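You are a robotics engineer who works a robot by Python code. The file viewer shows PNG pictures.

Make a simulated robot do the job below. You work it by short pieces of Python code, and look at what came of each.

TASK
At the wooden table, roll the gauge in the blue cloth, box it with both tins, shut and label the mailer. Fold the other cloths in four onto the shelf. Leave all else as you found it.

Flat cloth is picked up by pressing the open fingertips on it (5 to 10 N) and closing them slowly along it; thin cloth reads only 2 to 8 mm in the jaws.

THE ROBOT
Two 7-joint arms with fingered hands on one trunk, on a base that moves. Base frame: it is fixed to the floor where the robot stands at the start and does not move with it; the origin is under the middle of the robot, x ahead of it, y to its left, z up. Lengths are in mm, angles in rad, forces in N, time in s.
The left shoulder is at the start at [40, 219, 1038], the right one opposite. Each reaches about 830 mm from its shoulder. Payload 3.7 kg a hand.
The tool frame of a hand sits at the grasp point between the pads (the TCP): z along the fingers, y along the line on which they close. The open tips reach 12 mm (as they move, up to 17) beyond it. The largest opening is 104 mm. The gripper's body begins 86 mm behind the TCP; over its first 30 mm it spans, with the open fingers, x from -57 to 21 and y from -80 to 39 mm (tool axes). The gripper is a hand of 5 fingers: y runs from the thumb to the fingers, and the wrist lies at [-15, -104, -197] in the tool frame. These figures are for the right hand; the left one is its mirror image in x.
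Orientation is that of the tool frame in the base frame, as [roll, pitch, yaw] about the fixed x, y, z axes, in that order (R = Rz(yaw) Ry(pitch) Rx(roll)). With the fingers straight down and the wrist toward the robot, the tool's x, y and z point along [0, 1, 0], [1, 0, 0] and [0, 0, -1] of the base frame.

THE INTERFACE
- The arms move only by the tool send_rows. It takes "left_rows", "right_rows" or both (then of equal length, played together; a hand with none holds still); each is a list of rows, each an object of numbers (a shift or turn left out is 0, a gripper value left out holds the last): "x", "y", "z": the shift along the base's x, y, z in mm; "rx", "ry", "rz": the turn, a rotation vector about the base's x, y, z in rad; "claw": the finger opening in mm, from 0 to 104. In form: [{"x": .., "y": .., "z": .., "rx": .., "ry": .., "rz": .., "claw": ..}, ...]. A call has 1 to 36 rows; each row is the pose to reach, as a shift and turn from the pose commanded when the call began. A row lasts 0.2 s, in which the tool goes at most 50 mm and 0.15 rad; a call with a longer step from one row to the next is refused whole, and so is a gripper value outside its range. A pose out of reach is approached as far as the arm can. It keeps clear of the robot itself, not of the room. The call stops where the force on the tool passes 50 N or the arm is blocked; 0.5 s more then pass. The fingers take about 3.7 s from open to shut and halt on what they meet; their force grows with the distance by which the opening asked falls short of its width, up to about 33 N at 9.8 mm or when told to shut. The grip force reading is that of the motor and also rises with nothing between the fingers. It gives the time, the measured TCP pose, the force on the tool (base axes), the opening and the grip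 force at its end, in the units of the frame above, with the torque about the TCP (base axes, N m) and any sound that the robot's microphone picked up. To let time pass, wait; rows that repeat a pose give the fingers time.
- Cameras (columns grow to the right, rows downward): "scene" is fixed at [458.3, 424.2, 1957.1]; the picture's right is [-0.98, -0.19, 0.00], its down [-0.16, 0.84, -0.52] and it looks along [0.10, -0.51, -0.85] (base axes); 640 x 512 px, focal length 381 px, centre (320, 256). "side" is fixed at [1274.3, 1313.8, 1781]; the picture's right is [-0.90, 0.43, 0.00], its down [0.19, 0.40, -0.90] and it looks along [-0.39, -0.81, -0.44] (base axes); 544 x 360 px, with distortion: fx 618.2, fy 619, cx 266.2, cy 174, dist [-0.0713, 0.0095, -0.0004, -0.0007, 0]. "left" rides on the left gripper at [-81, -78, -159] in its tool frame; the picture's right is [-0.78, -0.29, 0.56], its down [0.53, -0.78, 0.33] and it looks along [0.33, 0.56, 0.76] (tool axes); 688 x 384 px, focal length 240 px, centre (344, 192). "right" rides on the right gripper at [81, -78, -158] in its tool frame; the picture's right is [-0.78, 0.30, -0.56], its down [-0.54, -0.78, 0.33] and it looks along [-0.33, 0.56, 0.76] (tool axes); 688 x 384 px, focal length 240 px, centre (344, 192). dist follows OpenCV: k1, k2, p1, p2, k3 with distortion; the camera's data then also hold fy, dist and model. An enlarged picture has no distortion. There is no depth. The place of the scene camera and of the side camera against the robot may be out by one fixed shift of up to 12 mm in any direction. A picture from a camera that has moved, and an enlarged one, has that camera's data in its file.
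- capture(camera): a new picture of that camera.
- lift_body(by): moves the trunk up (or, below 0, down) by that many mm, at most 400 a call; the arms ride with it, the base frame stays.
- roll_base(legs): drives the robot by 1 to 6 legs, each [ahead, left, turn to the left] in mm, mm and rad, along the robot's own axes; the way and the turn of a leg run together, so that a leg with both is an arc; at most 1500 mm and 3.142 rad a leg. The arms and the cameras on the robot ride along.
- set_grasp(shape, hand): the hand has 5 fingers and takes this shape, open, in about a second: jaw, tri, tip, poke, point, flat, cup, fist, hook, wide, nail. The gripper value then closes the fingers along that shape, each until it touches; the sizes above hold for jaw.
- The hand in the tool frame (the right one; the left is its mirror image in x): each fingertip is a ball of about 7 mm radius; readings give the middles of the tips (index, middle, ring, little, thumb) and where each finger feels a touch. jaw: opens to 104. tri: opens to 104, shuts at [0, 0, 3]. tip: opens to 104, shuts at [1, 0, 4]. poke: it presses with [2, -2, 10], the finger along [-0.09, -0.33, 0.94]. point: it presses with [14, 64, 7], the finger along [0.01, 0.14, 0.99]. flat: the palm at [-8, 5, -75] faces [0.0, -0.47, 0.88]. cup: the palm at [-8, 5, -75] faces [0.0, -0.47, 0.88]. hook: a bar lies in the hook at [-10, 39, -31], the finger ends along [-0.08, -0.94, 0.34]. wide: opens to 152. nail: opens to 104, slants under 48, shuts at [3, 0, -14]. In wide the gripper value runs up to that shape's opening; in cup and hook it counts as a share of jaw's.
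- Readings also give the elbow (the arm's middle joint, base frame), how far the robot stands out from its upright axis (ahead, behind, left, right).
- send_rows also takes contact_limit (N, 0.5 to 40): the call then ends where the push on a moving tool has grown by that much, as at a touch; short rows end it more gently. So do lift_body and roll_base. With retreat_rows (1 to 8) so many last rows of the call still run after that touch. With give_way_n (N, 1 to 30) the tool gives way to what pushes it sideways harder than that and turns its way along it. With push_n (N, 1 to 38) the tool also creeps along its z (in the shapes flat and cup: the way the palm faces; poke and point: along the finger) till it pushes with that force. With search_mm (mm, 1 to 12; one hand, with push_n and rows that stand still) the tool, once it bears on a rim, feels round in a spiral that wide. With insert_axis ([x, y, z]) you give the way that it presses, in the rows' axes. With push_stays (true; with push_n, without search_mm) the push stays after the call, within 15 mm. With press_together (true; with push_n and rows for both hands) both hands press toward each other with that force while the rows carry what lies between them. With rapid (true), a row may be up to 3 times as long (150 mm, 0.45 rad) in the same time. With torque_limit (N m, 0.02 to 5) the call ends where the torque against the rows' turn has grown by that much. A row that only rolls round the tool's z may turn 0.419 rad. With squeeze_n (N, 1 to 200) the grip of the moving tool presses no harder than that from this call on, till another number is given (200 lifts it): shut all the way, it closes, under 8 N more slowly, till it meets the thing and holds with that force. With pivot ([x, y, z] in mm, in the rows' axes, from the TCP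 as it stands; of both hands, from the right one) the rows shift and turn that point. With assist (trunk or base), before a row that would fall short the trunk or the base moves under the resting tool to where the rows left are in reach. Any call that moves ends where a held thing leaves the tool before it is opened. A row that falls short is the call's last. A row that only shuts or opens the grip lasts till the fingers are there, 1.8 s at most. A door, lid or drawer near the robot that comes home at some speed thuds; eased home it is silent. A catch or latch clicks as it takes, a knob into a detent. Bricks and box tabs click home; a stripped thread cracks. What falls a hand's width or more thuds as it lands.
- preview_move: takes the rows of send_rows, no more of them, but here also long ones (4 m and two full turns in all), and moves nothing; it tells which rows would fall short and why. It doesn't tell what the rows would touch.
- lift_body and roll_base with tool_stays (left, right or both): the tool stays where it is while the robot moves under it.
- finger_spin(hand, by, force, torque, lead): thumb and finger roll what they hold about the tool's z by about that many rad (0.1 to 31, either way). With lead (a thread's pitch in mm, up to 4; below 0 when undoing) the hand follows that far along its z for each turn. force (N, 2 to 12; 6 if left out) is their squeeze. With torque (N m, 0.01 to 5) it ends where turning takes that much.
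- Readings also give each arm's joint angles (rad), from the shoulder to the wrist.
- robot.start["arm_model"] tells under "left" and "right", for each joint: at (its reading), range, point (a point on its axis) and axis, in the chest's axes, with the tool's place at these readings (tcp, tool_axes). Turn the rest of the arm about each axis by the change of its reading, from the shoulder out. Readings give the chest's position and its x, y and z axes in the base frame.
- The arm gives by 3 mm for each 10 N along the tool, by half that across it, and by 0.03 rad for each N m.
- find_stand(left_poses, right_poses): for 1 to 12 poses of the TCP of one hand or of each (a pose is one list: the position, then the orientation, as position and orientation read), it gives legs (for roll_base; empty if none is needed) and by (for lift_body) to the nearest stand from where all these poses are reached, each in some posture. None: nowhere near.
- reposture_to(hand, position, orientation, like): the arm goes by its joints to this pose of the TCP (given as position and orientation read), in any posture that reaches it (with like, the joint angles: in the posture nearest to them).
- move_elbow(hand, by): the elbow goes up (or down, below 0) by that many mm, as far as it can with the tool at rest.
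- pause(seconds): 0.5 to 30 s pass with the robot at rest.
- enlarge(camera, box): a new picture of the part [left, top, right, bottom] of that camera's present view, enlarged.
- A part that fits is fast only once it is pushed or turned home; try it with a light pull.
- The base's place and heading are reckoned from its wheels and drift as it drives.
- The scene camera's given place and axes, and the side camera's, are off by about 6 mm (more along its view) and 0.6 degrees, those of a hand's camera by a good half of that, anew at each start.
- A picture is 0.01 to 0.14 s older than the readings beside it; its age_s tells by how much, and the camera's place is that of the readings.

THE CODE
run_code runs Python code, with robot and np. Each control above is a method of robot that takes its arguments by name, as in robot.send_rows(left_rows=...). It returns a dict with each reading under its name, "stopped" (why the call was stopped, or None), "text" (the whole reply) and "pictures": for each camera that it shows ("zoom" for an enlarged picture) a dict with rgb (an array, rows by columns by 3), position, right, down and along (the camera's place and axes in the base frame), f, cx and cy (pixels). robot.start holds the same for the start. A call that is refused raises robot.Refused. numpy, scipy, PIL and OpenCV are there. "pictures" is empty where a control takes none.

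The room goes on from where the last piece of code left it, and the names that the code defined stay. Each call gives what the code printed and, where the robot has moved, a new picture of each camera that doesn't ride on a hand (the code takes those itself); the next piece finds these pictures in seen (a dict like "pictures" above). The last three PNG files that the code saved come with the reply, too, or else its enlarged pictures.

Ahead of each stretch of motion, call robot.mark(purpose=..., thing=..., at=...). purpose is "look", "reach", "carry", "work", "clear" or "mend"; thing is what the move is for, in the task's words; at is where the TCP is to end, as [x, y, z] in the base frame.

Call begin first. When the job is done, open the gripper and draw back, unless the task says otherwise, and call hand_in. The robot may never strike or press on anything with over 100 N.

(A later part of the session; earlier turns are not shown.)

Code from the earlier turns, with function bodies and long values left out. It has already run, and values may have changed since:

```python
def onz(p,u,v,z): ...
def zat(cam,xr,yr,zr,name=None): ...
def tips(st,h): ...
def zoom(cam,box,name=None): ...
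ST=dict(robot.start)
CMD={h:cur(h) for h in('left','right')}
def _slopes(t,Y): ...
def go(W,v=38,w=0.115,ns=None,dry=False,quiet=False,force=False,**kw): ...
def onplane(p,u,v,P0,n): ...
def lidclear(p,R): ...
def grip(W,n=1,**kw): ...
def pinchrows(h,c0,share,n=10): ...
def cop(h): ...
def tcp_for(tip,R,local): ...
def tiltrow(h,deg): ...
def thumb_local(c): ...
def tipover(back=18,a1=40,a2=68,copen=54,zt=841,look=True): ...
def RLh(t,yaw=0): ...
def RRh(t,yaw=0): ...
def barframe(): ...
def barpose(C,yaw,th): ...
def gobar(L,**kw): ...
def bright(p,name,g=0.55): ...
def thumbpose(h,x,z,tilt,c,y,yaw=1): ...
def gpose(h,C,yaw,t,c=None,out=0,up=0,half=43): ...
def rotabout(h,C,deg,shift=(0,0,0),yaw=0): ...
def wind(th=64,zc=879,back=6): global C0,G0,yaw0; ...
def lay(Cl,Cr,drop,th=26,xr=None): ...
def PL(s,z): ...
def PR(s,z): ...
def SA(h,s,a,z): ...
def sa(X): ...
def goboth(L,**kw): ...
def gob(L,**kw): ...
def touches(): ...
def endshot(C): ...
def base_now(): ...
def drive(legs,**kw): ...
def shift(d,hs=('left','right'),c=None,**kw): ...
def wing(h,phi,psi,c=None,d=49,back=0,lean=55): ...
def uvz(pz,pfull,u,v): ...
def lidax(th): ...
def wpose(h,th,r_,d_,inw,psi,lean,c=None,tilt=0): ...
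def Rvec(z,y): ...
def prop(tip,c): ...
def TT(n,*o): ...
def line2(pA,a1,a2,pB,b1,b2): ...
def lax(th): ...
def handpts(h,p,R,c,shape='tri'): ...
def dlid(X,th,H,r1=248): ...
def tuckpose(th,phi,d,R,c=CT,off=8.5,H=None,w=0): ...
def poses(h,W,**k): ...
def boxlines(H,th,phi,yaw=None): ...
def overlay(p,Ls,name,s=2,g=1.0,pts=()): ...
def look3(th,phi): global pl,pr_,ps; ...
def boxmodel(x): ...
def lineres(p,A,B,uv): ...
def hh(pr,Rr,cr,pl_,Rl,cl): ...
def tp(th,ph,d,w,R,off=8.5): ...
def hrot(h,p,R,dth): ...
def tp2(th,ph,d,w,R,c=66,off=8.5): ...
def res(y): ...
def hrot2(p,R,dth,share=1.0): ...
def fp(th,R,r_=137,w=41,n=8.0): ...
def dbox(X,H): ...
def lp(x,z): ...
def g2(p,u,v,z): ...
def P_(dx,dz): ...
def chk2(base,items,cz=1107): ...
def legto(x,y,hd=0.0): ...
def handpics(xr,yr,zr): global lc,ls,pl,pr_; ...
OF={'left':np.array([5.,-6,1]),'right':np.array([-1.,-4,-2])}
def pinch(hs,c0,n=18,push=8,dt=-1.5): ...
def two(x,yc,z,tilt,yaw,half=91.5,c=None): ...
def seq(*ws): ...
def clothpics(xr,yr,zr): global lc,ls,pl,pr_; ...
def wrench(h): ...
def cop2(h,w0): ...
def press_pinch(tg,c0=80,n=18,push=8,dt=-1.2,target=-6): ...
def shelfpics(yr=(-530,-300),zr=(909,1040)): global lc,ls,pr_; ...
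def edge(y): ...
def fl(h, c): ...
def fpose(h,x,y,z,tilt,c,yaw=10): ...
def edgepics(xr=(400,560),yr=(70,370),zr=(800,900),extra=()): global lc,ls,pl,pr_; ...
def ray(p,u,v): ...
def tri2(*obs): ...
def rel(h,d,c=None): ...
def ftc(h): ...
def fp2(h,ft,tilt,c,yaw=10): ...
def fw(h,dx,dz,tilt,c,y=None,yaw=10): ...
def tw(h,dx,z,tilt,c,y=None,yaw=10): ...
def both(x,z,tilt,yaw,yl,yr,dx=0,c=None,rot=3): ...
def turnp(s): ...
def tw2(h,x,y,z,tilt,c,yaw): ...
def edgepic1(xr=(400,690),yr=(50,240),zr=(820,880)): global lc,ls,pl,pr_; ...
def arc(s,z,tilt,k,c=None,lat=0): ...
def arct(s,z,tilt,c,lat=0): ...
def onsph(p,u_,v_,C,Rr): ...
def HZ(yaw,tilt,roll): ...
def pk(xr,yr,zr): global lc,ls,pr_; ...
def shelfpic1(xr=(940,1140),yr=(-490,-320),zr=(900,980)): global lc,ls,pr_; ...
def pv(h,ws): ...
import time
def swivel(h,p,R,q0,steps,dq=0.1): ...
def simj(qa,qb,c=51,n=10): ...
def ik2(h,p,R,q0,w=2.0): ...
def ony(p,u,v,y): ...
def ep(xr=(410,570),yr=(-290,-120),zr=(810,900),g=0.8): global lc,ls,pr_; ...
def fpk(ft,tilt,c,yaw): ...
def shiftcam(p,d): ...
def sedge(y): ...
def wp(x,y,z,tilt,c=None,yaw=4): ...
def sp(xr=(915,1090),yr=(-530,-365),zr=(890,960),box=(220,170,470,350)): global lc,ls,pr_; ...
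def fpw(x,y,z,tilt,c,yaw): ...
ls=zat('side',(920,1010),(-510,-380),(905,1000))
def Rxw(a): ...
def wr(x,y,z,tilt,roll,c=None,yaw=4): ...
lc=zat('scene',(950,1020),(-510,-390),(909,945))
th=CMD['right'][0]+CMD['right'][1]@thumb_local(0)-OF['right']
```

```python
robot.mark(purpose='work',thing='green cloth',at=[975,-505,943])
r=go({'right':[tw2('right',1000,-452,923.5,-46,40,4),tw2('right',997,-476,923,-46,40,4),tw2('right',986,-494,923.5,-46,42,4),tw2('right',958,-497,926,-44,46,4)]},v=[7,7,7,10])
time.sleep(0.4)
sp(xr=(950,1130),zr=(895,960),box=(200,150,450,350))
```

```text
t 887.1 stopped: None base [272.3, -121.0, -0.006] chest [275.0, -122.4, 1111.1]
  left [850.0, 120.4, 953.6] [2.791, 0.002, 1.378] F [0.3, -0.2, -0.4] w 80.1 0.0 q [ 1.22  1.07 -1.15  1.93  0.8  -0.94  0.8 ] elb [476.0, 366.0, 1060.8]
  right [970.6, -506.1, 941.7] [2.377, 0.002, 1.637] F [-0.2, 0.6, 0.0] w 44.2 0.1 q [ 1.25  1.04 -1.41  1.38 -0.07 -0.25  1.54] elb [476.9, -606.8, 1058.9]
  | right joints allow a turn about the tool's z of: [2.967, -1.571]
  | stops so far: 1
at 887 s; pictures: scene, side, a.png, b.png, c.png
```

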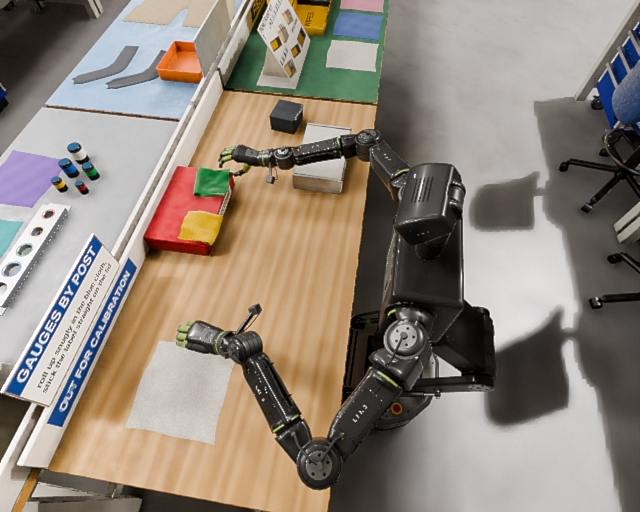

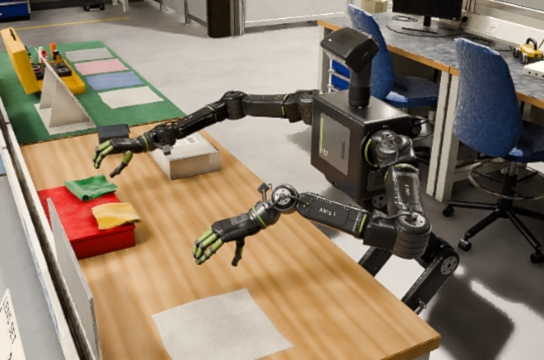

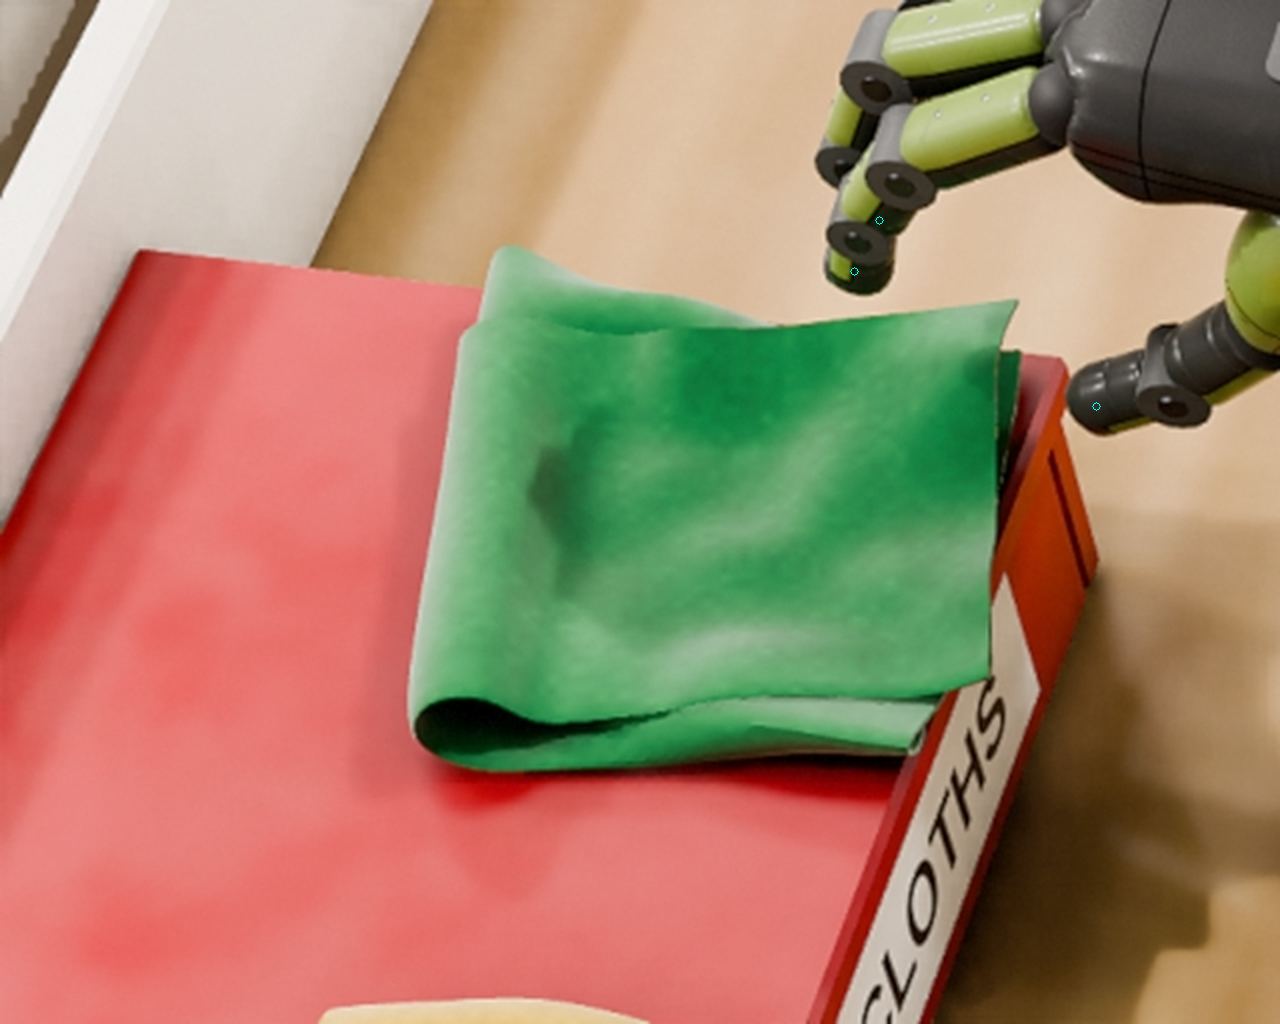

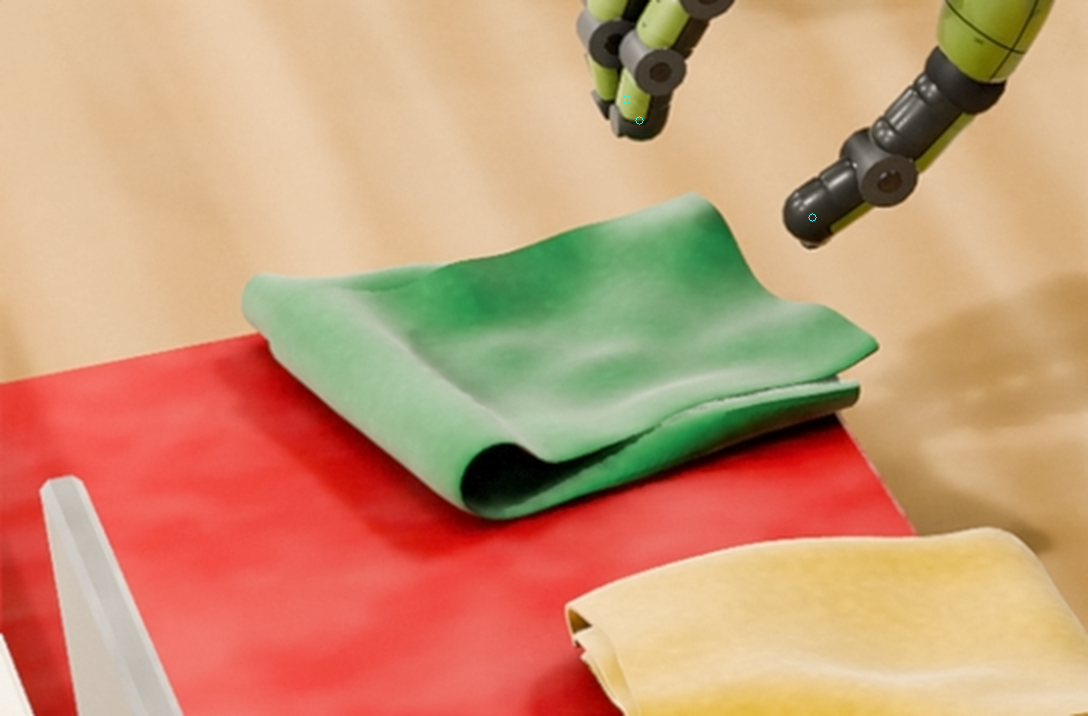

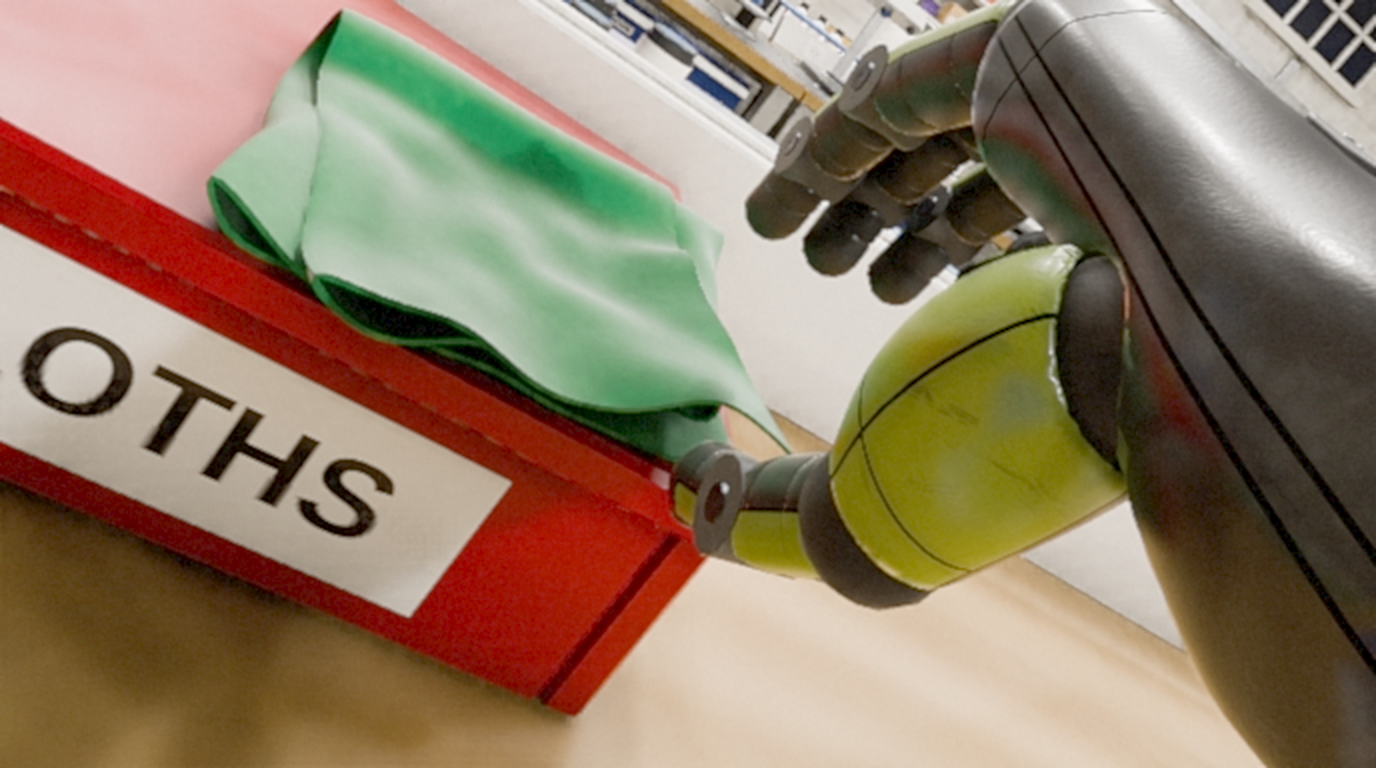

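```python
for nm,a,b in[('outer corner',(1018,300),(716,205)),('top L',(990,678),(878,345)),('bottom L',(915,752),(858,402)),('fold L',(411,728),(462,490)),('fold R',(503,248),(245,285))]:
    X,e=tri2((lc,*a),(ls,*b));print(nm,X.round(),e)
print(onz(lc,1020/2,351/2,914).round())
pr_=zoom('right',[285,225,355,285]);overlay(pr_,[],'c.png',g=0.45)
lc=zat('scene',(975,1040),(-535,-470),(909,935));overlay(lc,[],'a.png',g=0.6)
ls=zat('side',(965,1060),(-535,-470),(909,940));overlay(ls,[],'b.png',g=0.7)
```

```text
outer corner [ 982. -521.  926.] [3.4, 3.4]
top L [ 958. -420.  921.] [0.4, 0.4]
bottom L [ 969. -400.  916.] [0.3, 0.3]
fold L [1074. -379.  924.] [0.6, 0.6]
fold R [1105. -518.  925.] [0.2, 0.2]
[ 985. -520.  914.]
at 887 s; pictures: c.png, a.png, b.png
```

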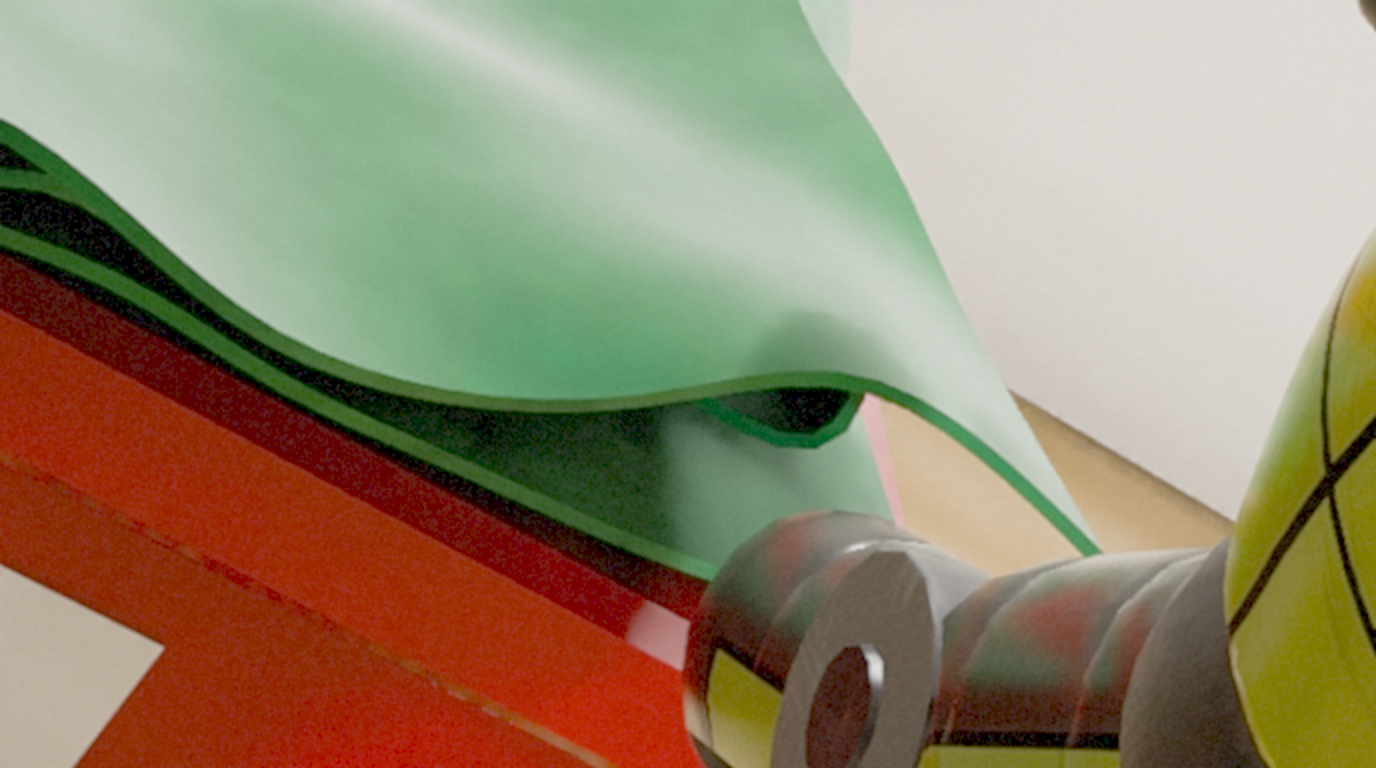

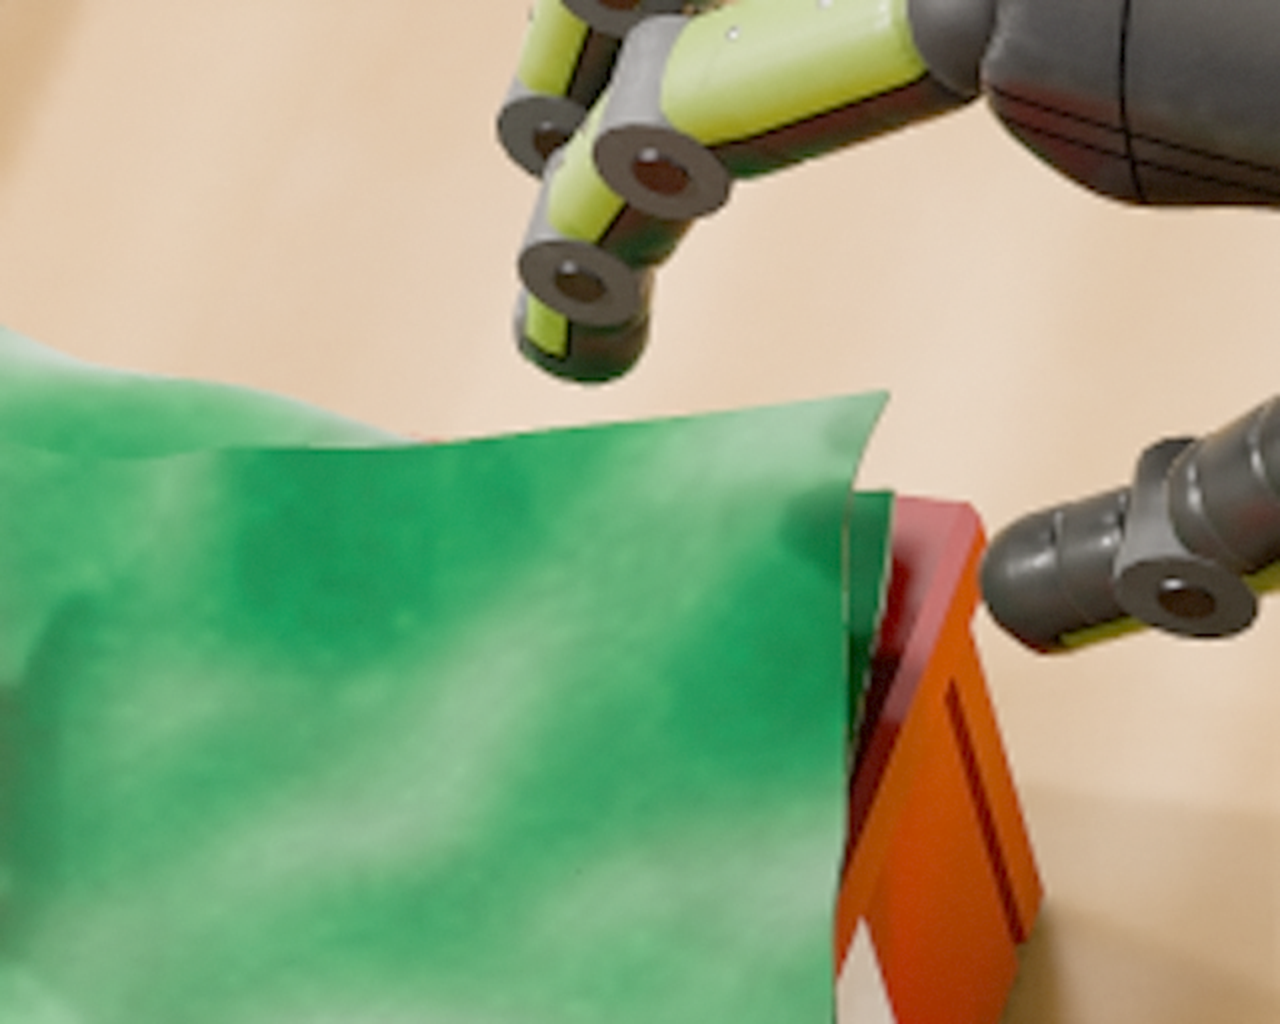

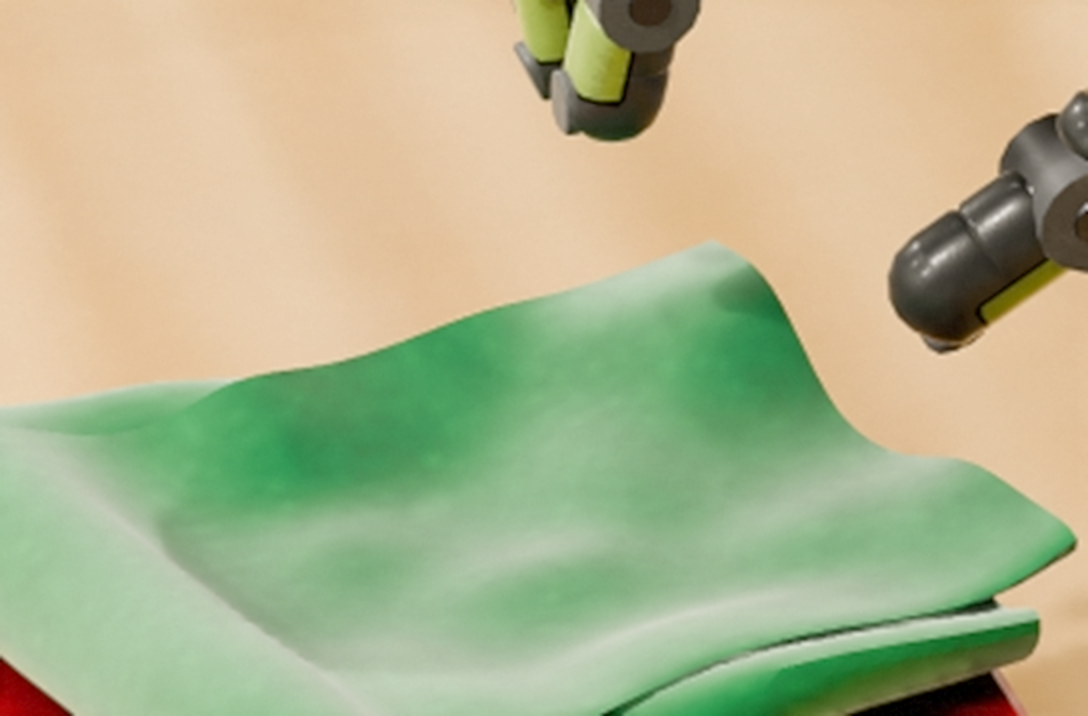

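```python
ph=shiftcam(pr_,OF['right'])
for z in(913,908,904,900):
    print(z,[onz(ph,u/2,v/2,z).round()[:2].tolist() for u,v in[(300,392),(500,490),(700,572),(885,470),(810,447),(700,402)]])
print('outer edge',[onz(lc,846/2,v/2,z).round() for v,z in[(520,932),(600,930),(700,925),(800,920)]])
print('bottom edge',[onz(lc,u/2,v/2,914).round() for u,v in[(892,492),(875,620),(855,730)]])
print(tips(ST,'right')[4]-OF['right'])
```

```text
913 [[970.0, -466.0], [972.0, -480.0], [976.0, -495.0], [1001.0, -512.0], [998.0, -505.0], [995.0, -495.0]]
908 [[979.0, -468.0], [981.0, -483.0], [985.0, -499.0], [1012.0, -516.0], [1008.0, -509.0], [1005.0, -499.0]]
904 [[986.0, -470.0], [988.0, -485.0], [992.0, -502.0], [1020.0, -520.0], [1017.0, -513.0], [1014.0, -502.0]]
900 [[993.0, -472.0], [995.0, -488.0], [999.0, -505.0], [1028.0, -524.0], [1025.0, -516.0], [1022.0, -505.0]]
outer edge [array([ 980., -498.,  932.]), array([ 977., -488.,  930.]), array([ 975., -478.,  925.]), array([ 972., -467.,  920.])]
bottom edge [array([ 985., -520.,  914.]), array([ 981., -500.,  914.]), array([ 977., -483.,  914.])]
[ 957.87 -497.69  924.72]
at 887 s; pictures: none, as the robot has not moved
```

```python
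robot.mark(purpose='mend',thing='green cloth',at=[1020,-505,965])
r=go({'right':[tw2('right',974,-495,921,-46,44,4),tw2('right',998,-495,921,-47,44,4),tw2('right',1004,-496,931,-48,44,4),tw2('right',1012,-497,950,-48,44,4)]},v=[8,8,6,7])
time.sleep(0.4)
sp(xr=(950,1130),zr=(895,970),box=(230,170,430,350))
```

```text
t 889.4 stopped: None base [272.3, -121.0, -0.006] chest [275.3, -122.2, 1111.2]
  left [850.0, 120.5, 954.0] [2.791, 0.002, 1.378] F [0.2, -0.1, -0.5] w 80.1 0.1 q [ 1.22  1.08 -1.15  1.93  0.8  -0.94  0.8 ] elb [476.0, 366.0, 1060.8]
  right [1022.5, -506.8, 966.2] [2.312, 0.0, 1.63] F [-0.3, 0.8, -0.2] w 42.8 0.1 q [ 1.28  0.89 -1.35  1.12 -0.12 -0.15  1.54] elb [517.0, -576.9, 1053.1]
  | right joints allow a turn about the tool's z of: [2.269, -1.047]
  | stops so far: 1
at 889 s; pictures: scene, side, a.png, b.png, c.png
```

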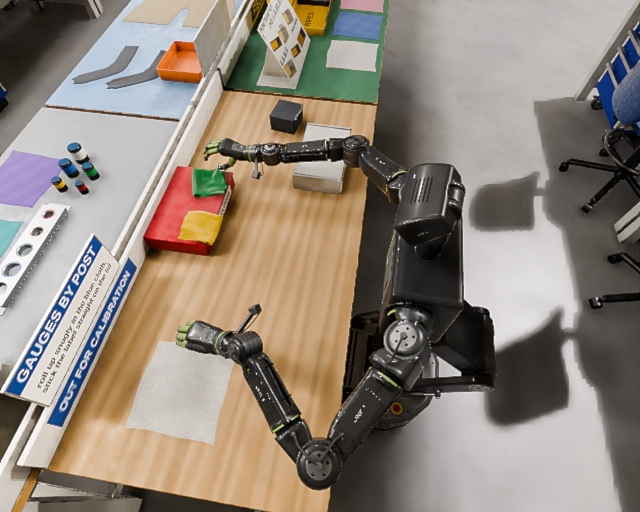

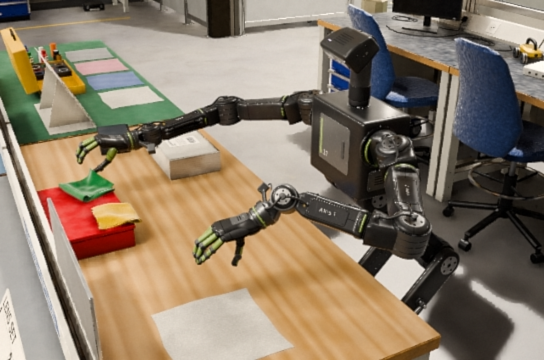

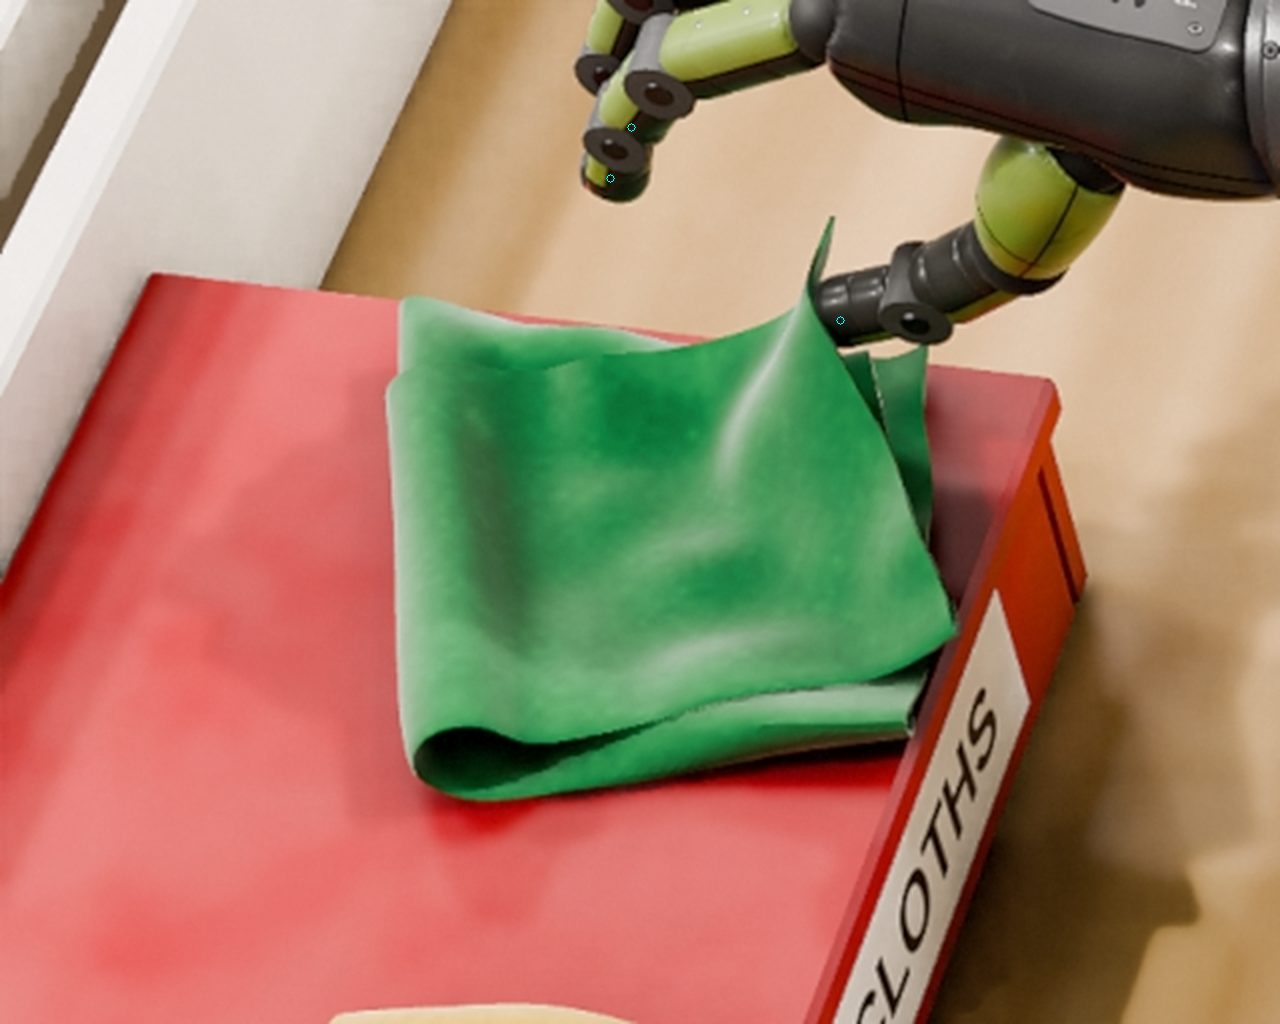

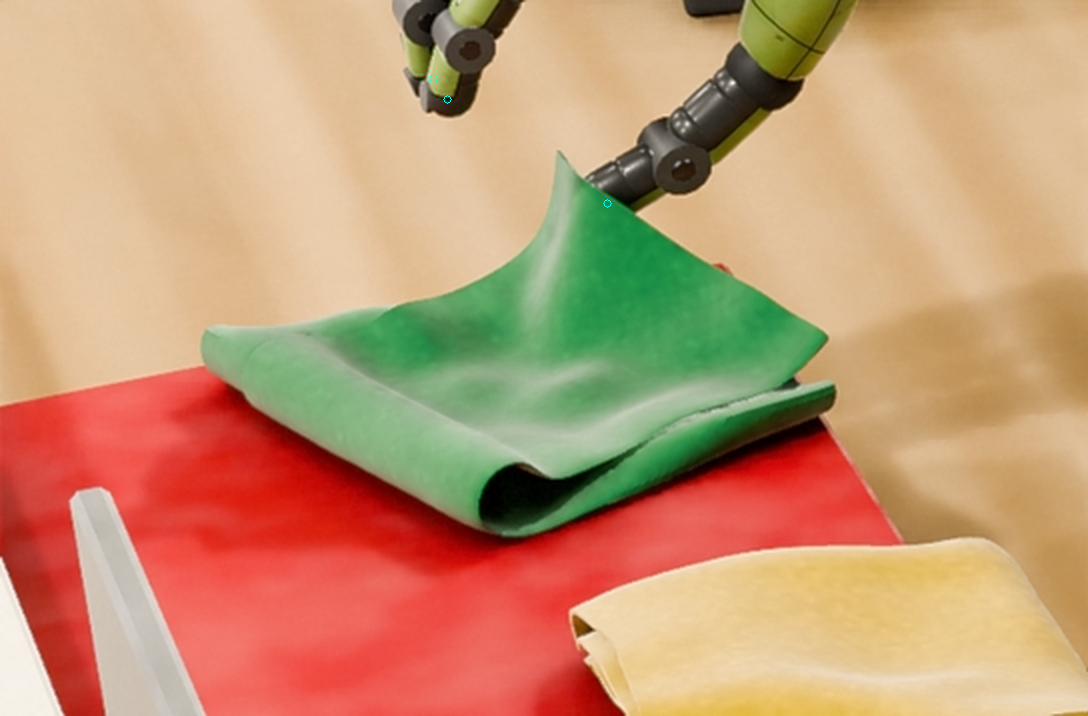

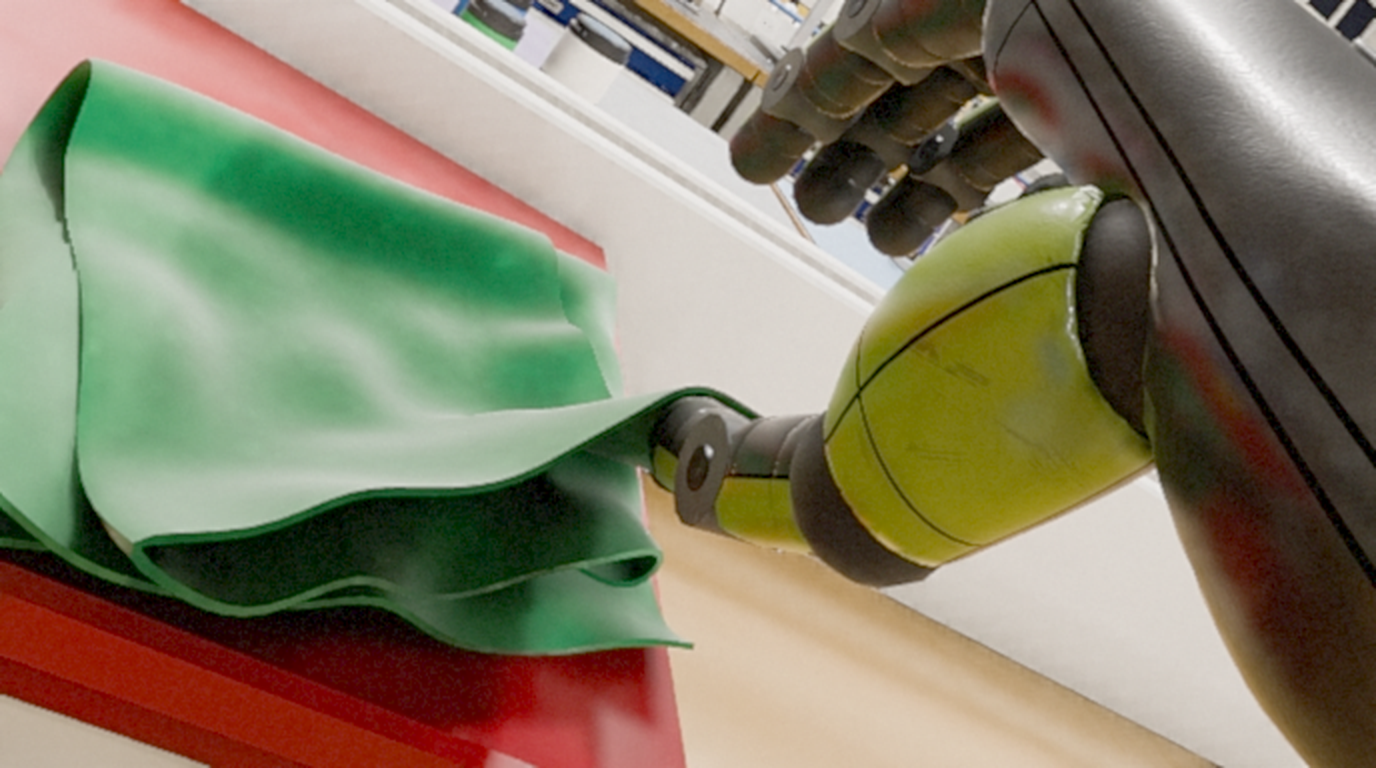

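```python
robot.mark(purpose='clear',thing='green cloth',at=[970,-490,925])
W={'right':[tw2('right',996,-501,942,-46,52,8),tw2('right',962,-508,936,-38,72,14),fpw(1022,-468,948,-24,102,24)]}
for w in W['right']: print(w[0].round(),(w[0]+w[1]@thumb_local(w[2])-OF['right']).round(),(w[0]+w[1]@fl('right',w[2])-OF['right']).round())
r=go(W,ns=[3,4,6],v=20)
time.sleep(0.4)
sp(xr=(950,1140),yr=(-550,-365),zr=(895,950),box=(200,130,450,330))
```

```text
[1010. -508.  962.] [ 996. -501.  942.] [1043. -497.  989.]
[ 986. -510.  958.] [ 962. -508.  936.] [1029. -494.  989.]
[ 964. -498.  921.] [ 923. -509.  901.] [1022. -468.  948.]
t 892.5 stopped: None base [272.3, -121.0, -0.006] chest [275.3, -122.3, 1111.2]
  left [850.0, 120.4, 954.0] [2.791, 0.002, 1.378] F [0.2, -0.1, -0.4] w 80.1 0.1 q [ 1.22  1.08 -1.15  1.93  0.8  -0.94  0.8 ] elb [476.0, 366.0, 1060.8]
  right [964.4, -498.7, 920.6] [2.727, -0.003, 1.982] F [-0.2, 1.0, 0.0] w 100.5 0.1 q [ 1.83  0.83 -2.33  1.    0.02  0.39  1.86] elb [530.0, -567.1, 1155.9]
  | right joints allow a turn about the tool's z of: [0.349, -0.524]
  | stops so far: 1
at 892 s; pictures: scene, side, a.png, b.png, c.png
```

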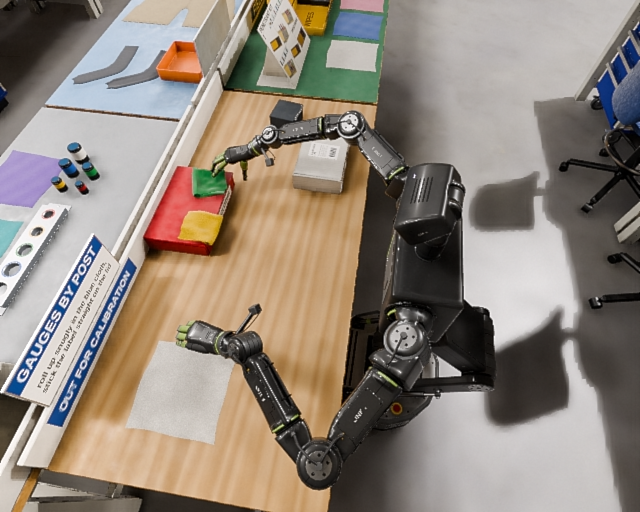

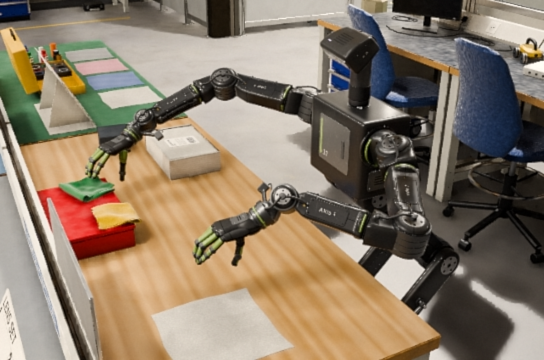

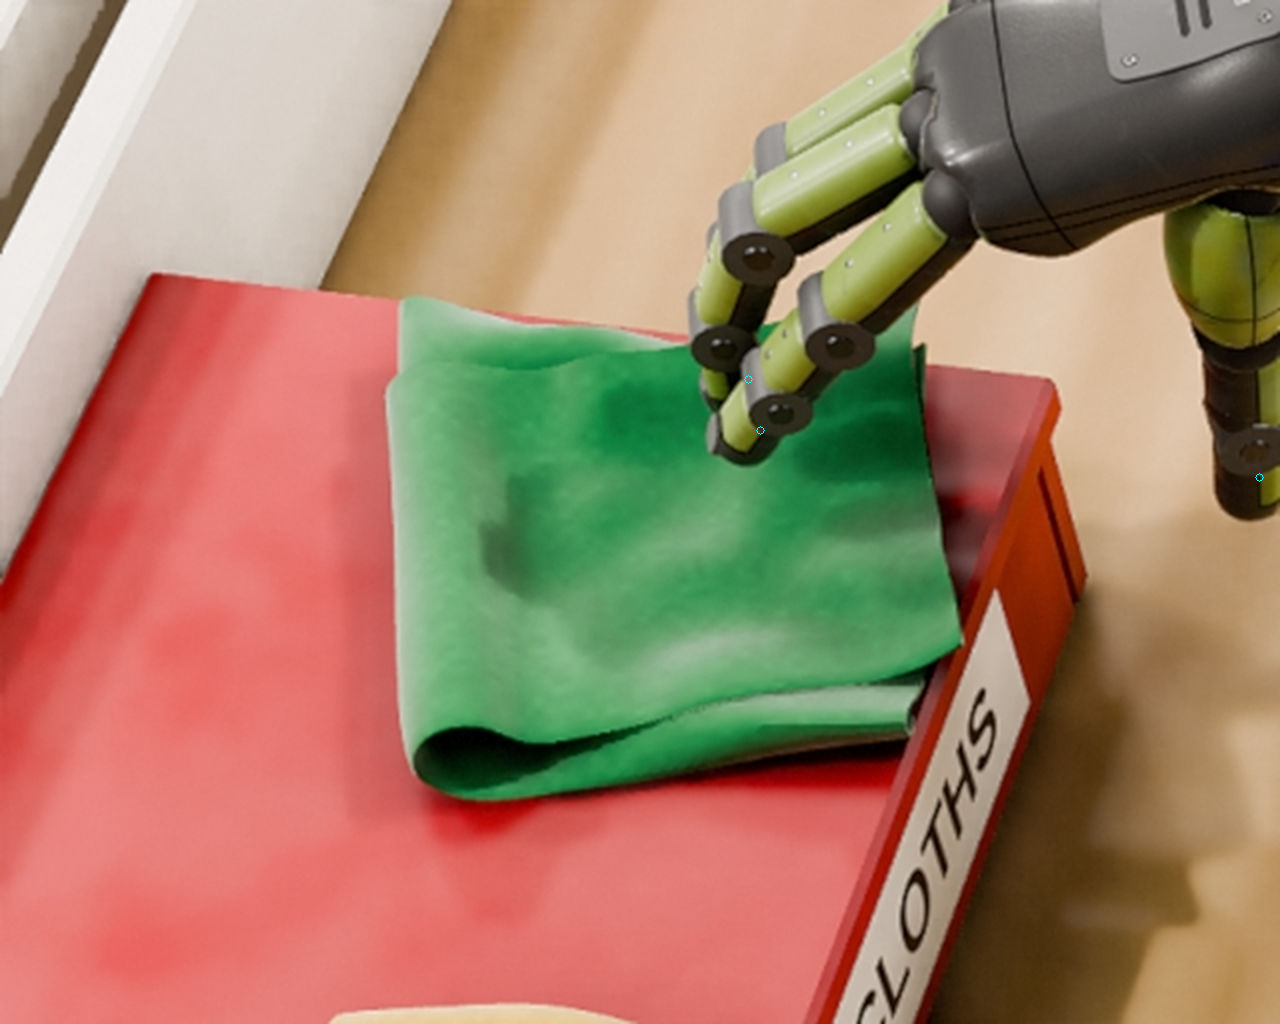

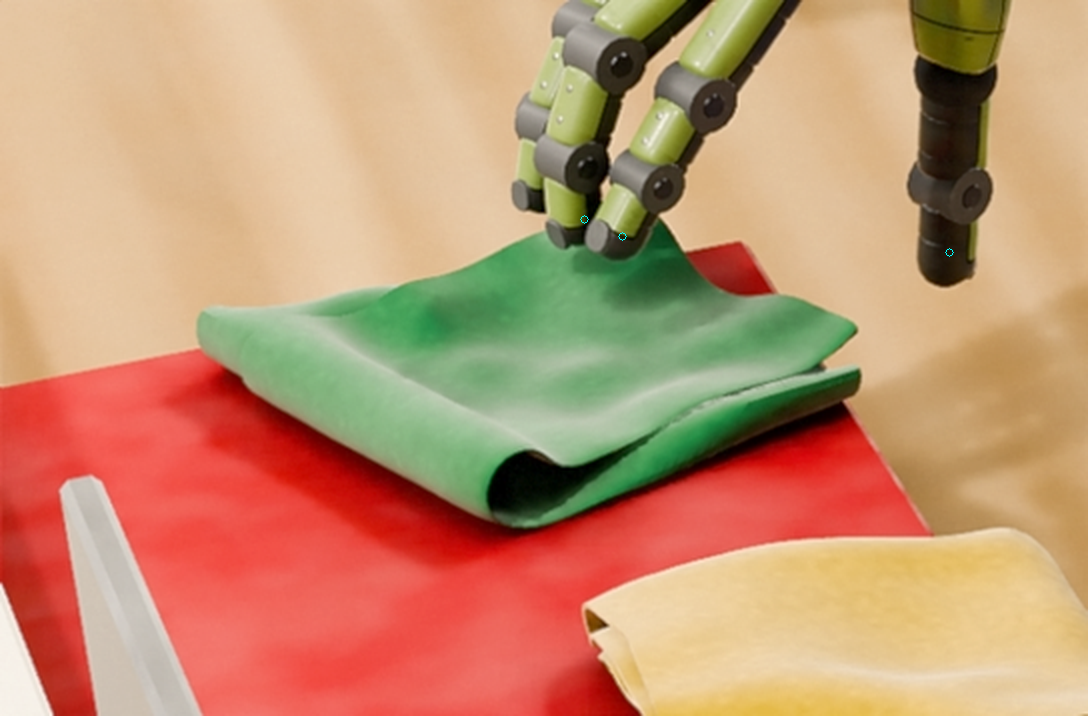

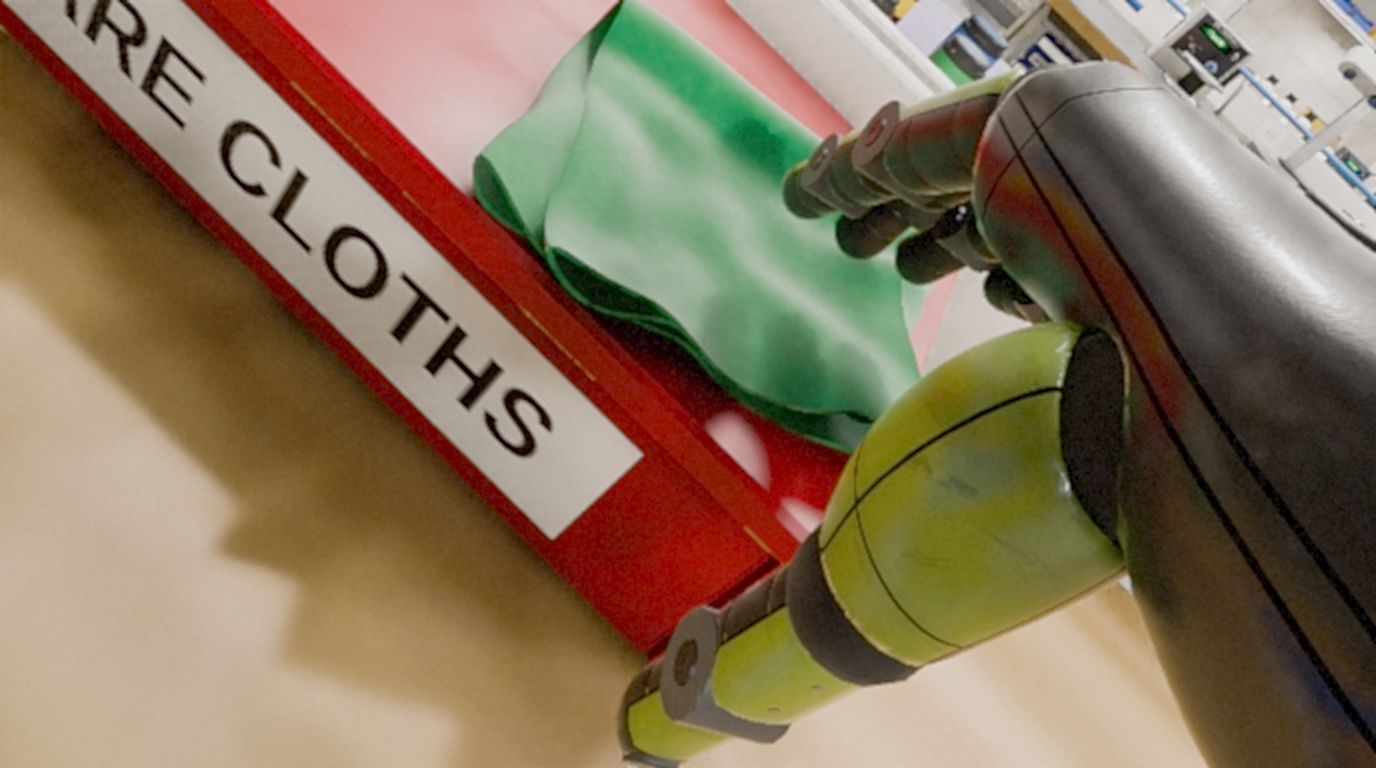

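```python
robot.mark(purpose='carry',thing='green cloth',at=[1000,-458,893])
r=go({'right':[fpw(1018,-467,926,-24,102,24),fpw(1018,-467,912,-24,102,24)]},v=[10,3],contact_limit=2.5)
f1=CMD['right'][0]+CMD['right'][1]@fl('right',102)-OF['right'];print(f1)
if r['stopped']:
    z=f1[2]-0.6
    W={'right':[fpw(1036,-456,z,-24,102,13),fpw(1060,-446,z,-24,102,4)]}
    for w in W['right']: print(w[0].round(),(w[0]+w[1]@thumb_local(w[2])-OF['right']).round())
    r=go(W,v=8,w=0.06)
    sp(xr=(960,1180),yr=(-540,-365),zr=(895,950),box=(200,130,450,330))
```

```text
t 894.7 stopped: stopped in row 7 (right hand): the force on the tool changed by as much as was asked; the commanded pose now lies on the row's line, as far along as the tool got base [272.3, -121.0, -0.006] chest [275.0, -122.3, 1111.2]
  left [849.9, 120.3, 954.0] [2.791, 0.002, 1.378] F [0.1, -0.1, -0.5] w 80.1 0.1 q [ 1.22  1.07 -1.15  1.93  0.8  -0.94  0.8 ] elb [476.0, 366.0, 1060.8]
  right [960.1, -497.9, 892.1] [2.722, -0.003, 1.982] F [0.2, 0.1, 1.2] w 100.5 0.0 q [ 1.74  0.85 -2.26  1.01  0.04  0.36  1.79] elb [530.0, -571.2, 1137.1]
  | right joints allow a turn about the tool's z of: [2.443, -0.524]
  | stops so far: 1
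  | stopped in row 7 (right hand): the force on the tool changed by as much as was asked; the commanded pose now lies on the row's line, as far along as the tool got
[1018.65 -468.43  919.11]
[ 975. -476.  892.] [ 931. -478.  872.]
[ 998. -457.  892.] [ 953. -451.  872.]
t 896.8 stopped: None base [272.3, -121.0, -0.006] chest [274.1, -121.3, 1111.1]
  left [849.5, 121.3, 953.9] [2.791, 0.003, 1.378] F [0.1, 0.1, -0.7] w 80.1 0.0 q [ 1.22  1.07 -1.15  1.93  0.8  -0.94  0.8 ] elb [476.0, 366.0, 1060.8]
  right [998.0, -456.5, 896.9] [2.716, 0.003, 1.639] F [-0.9, 0.5, 6.2] w 101.1 0.0 q [ 1.88  0.61 -2.56  1.14  0.22 -0.12  2.07] elb [568.0, -516.8, 1178.1]
  | right joints allow a turn about the tool's z of: [1.745, -0.873]
  | stops so far: 1
at 897 s; pictures: scene, side, a.png, b.png, c.png
```

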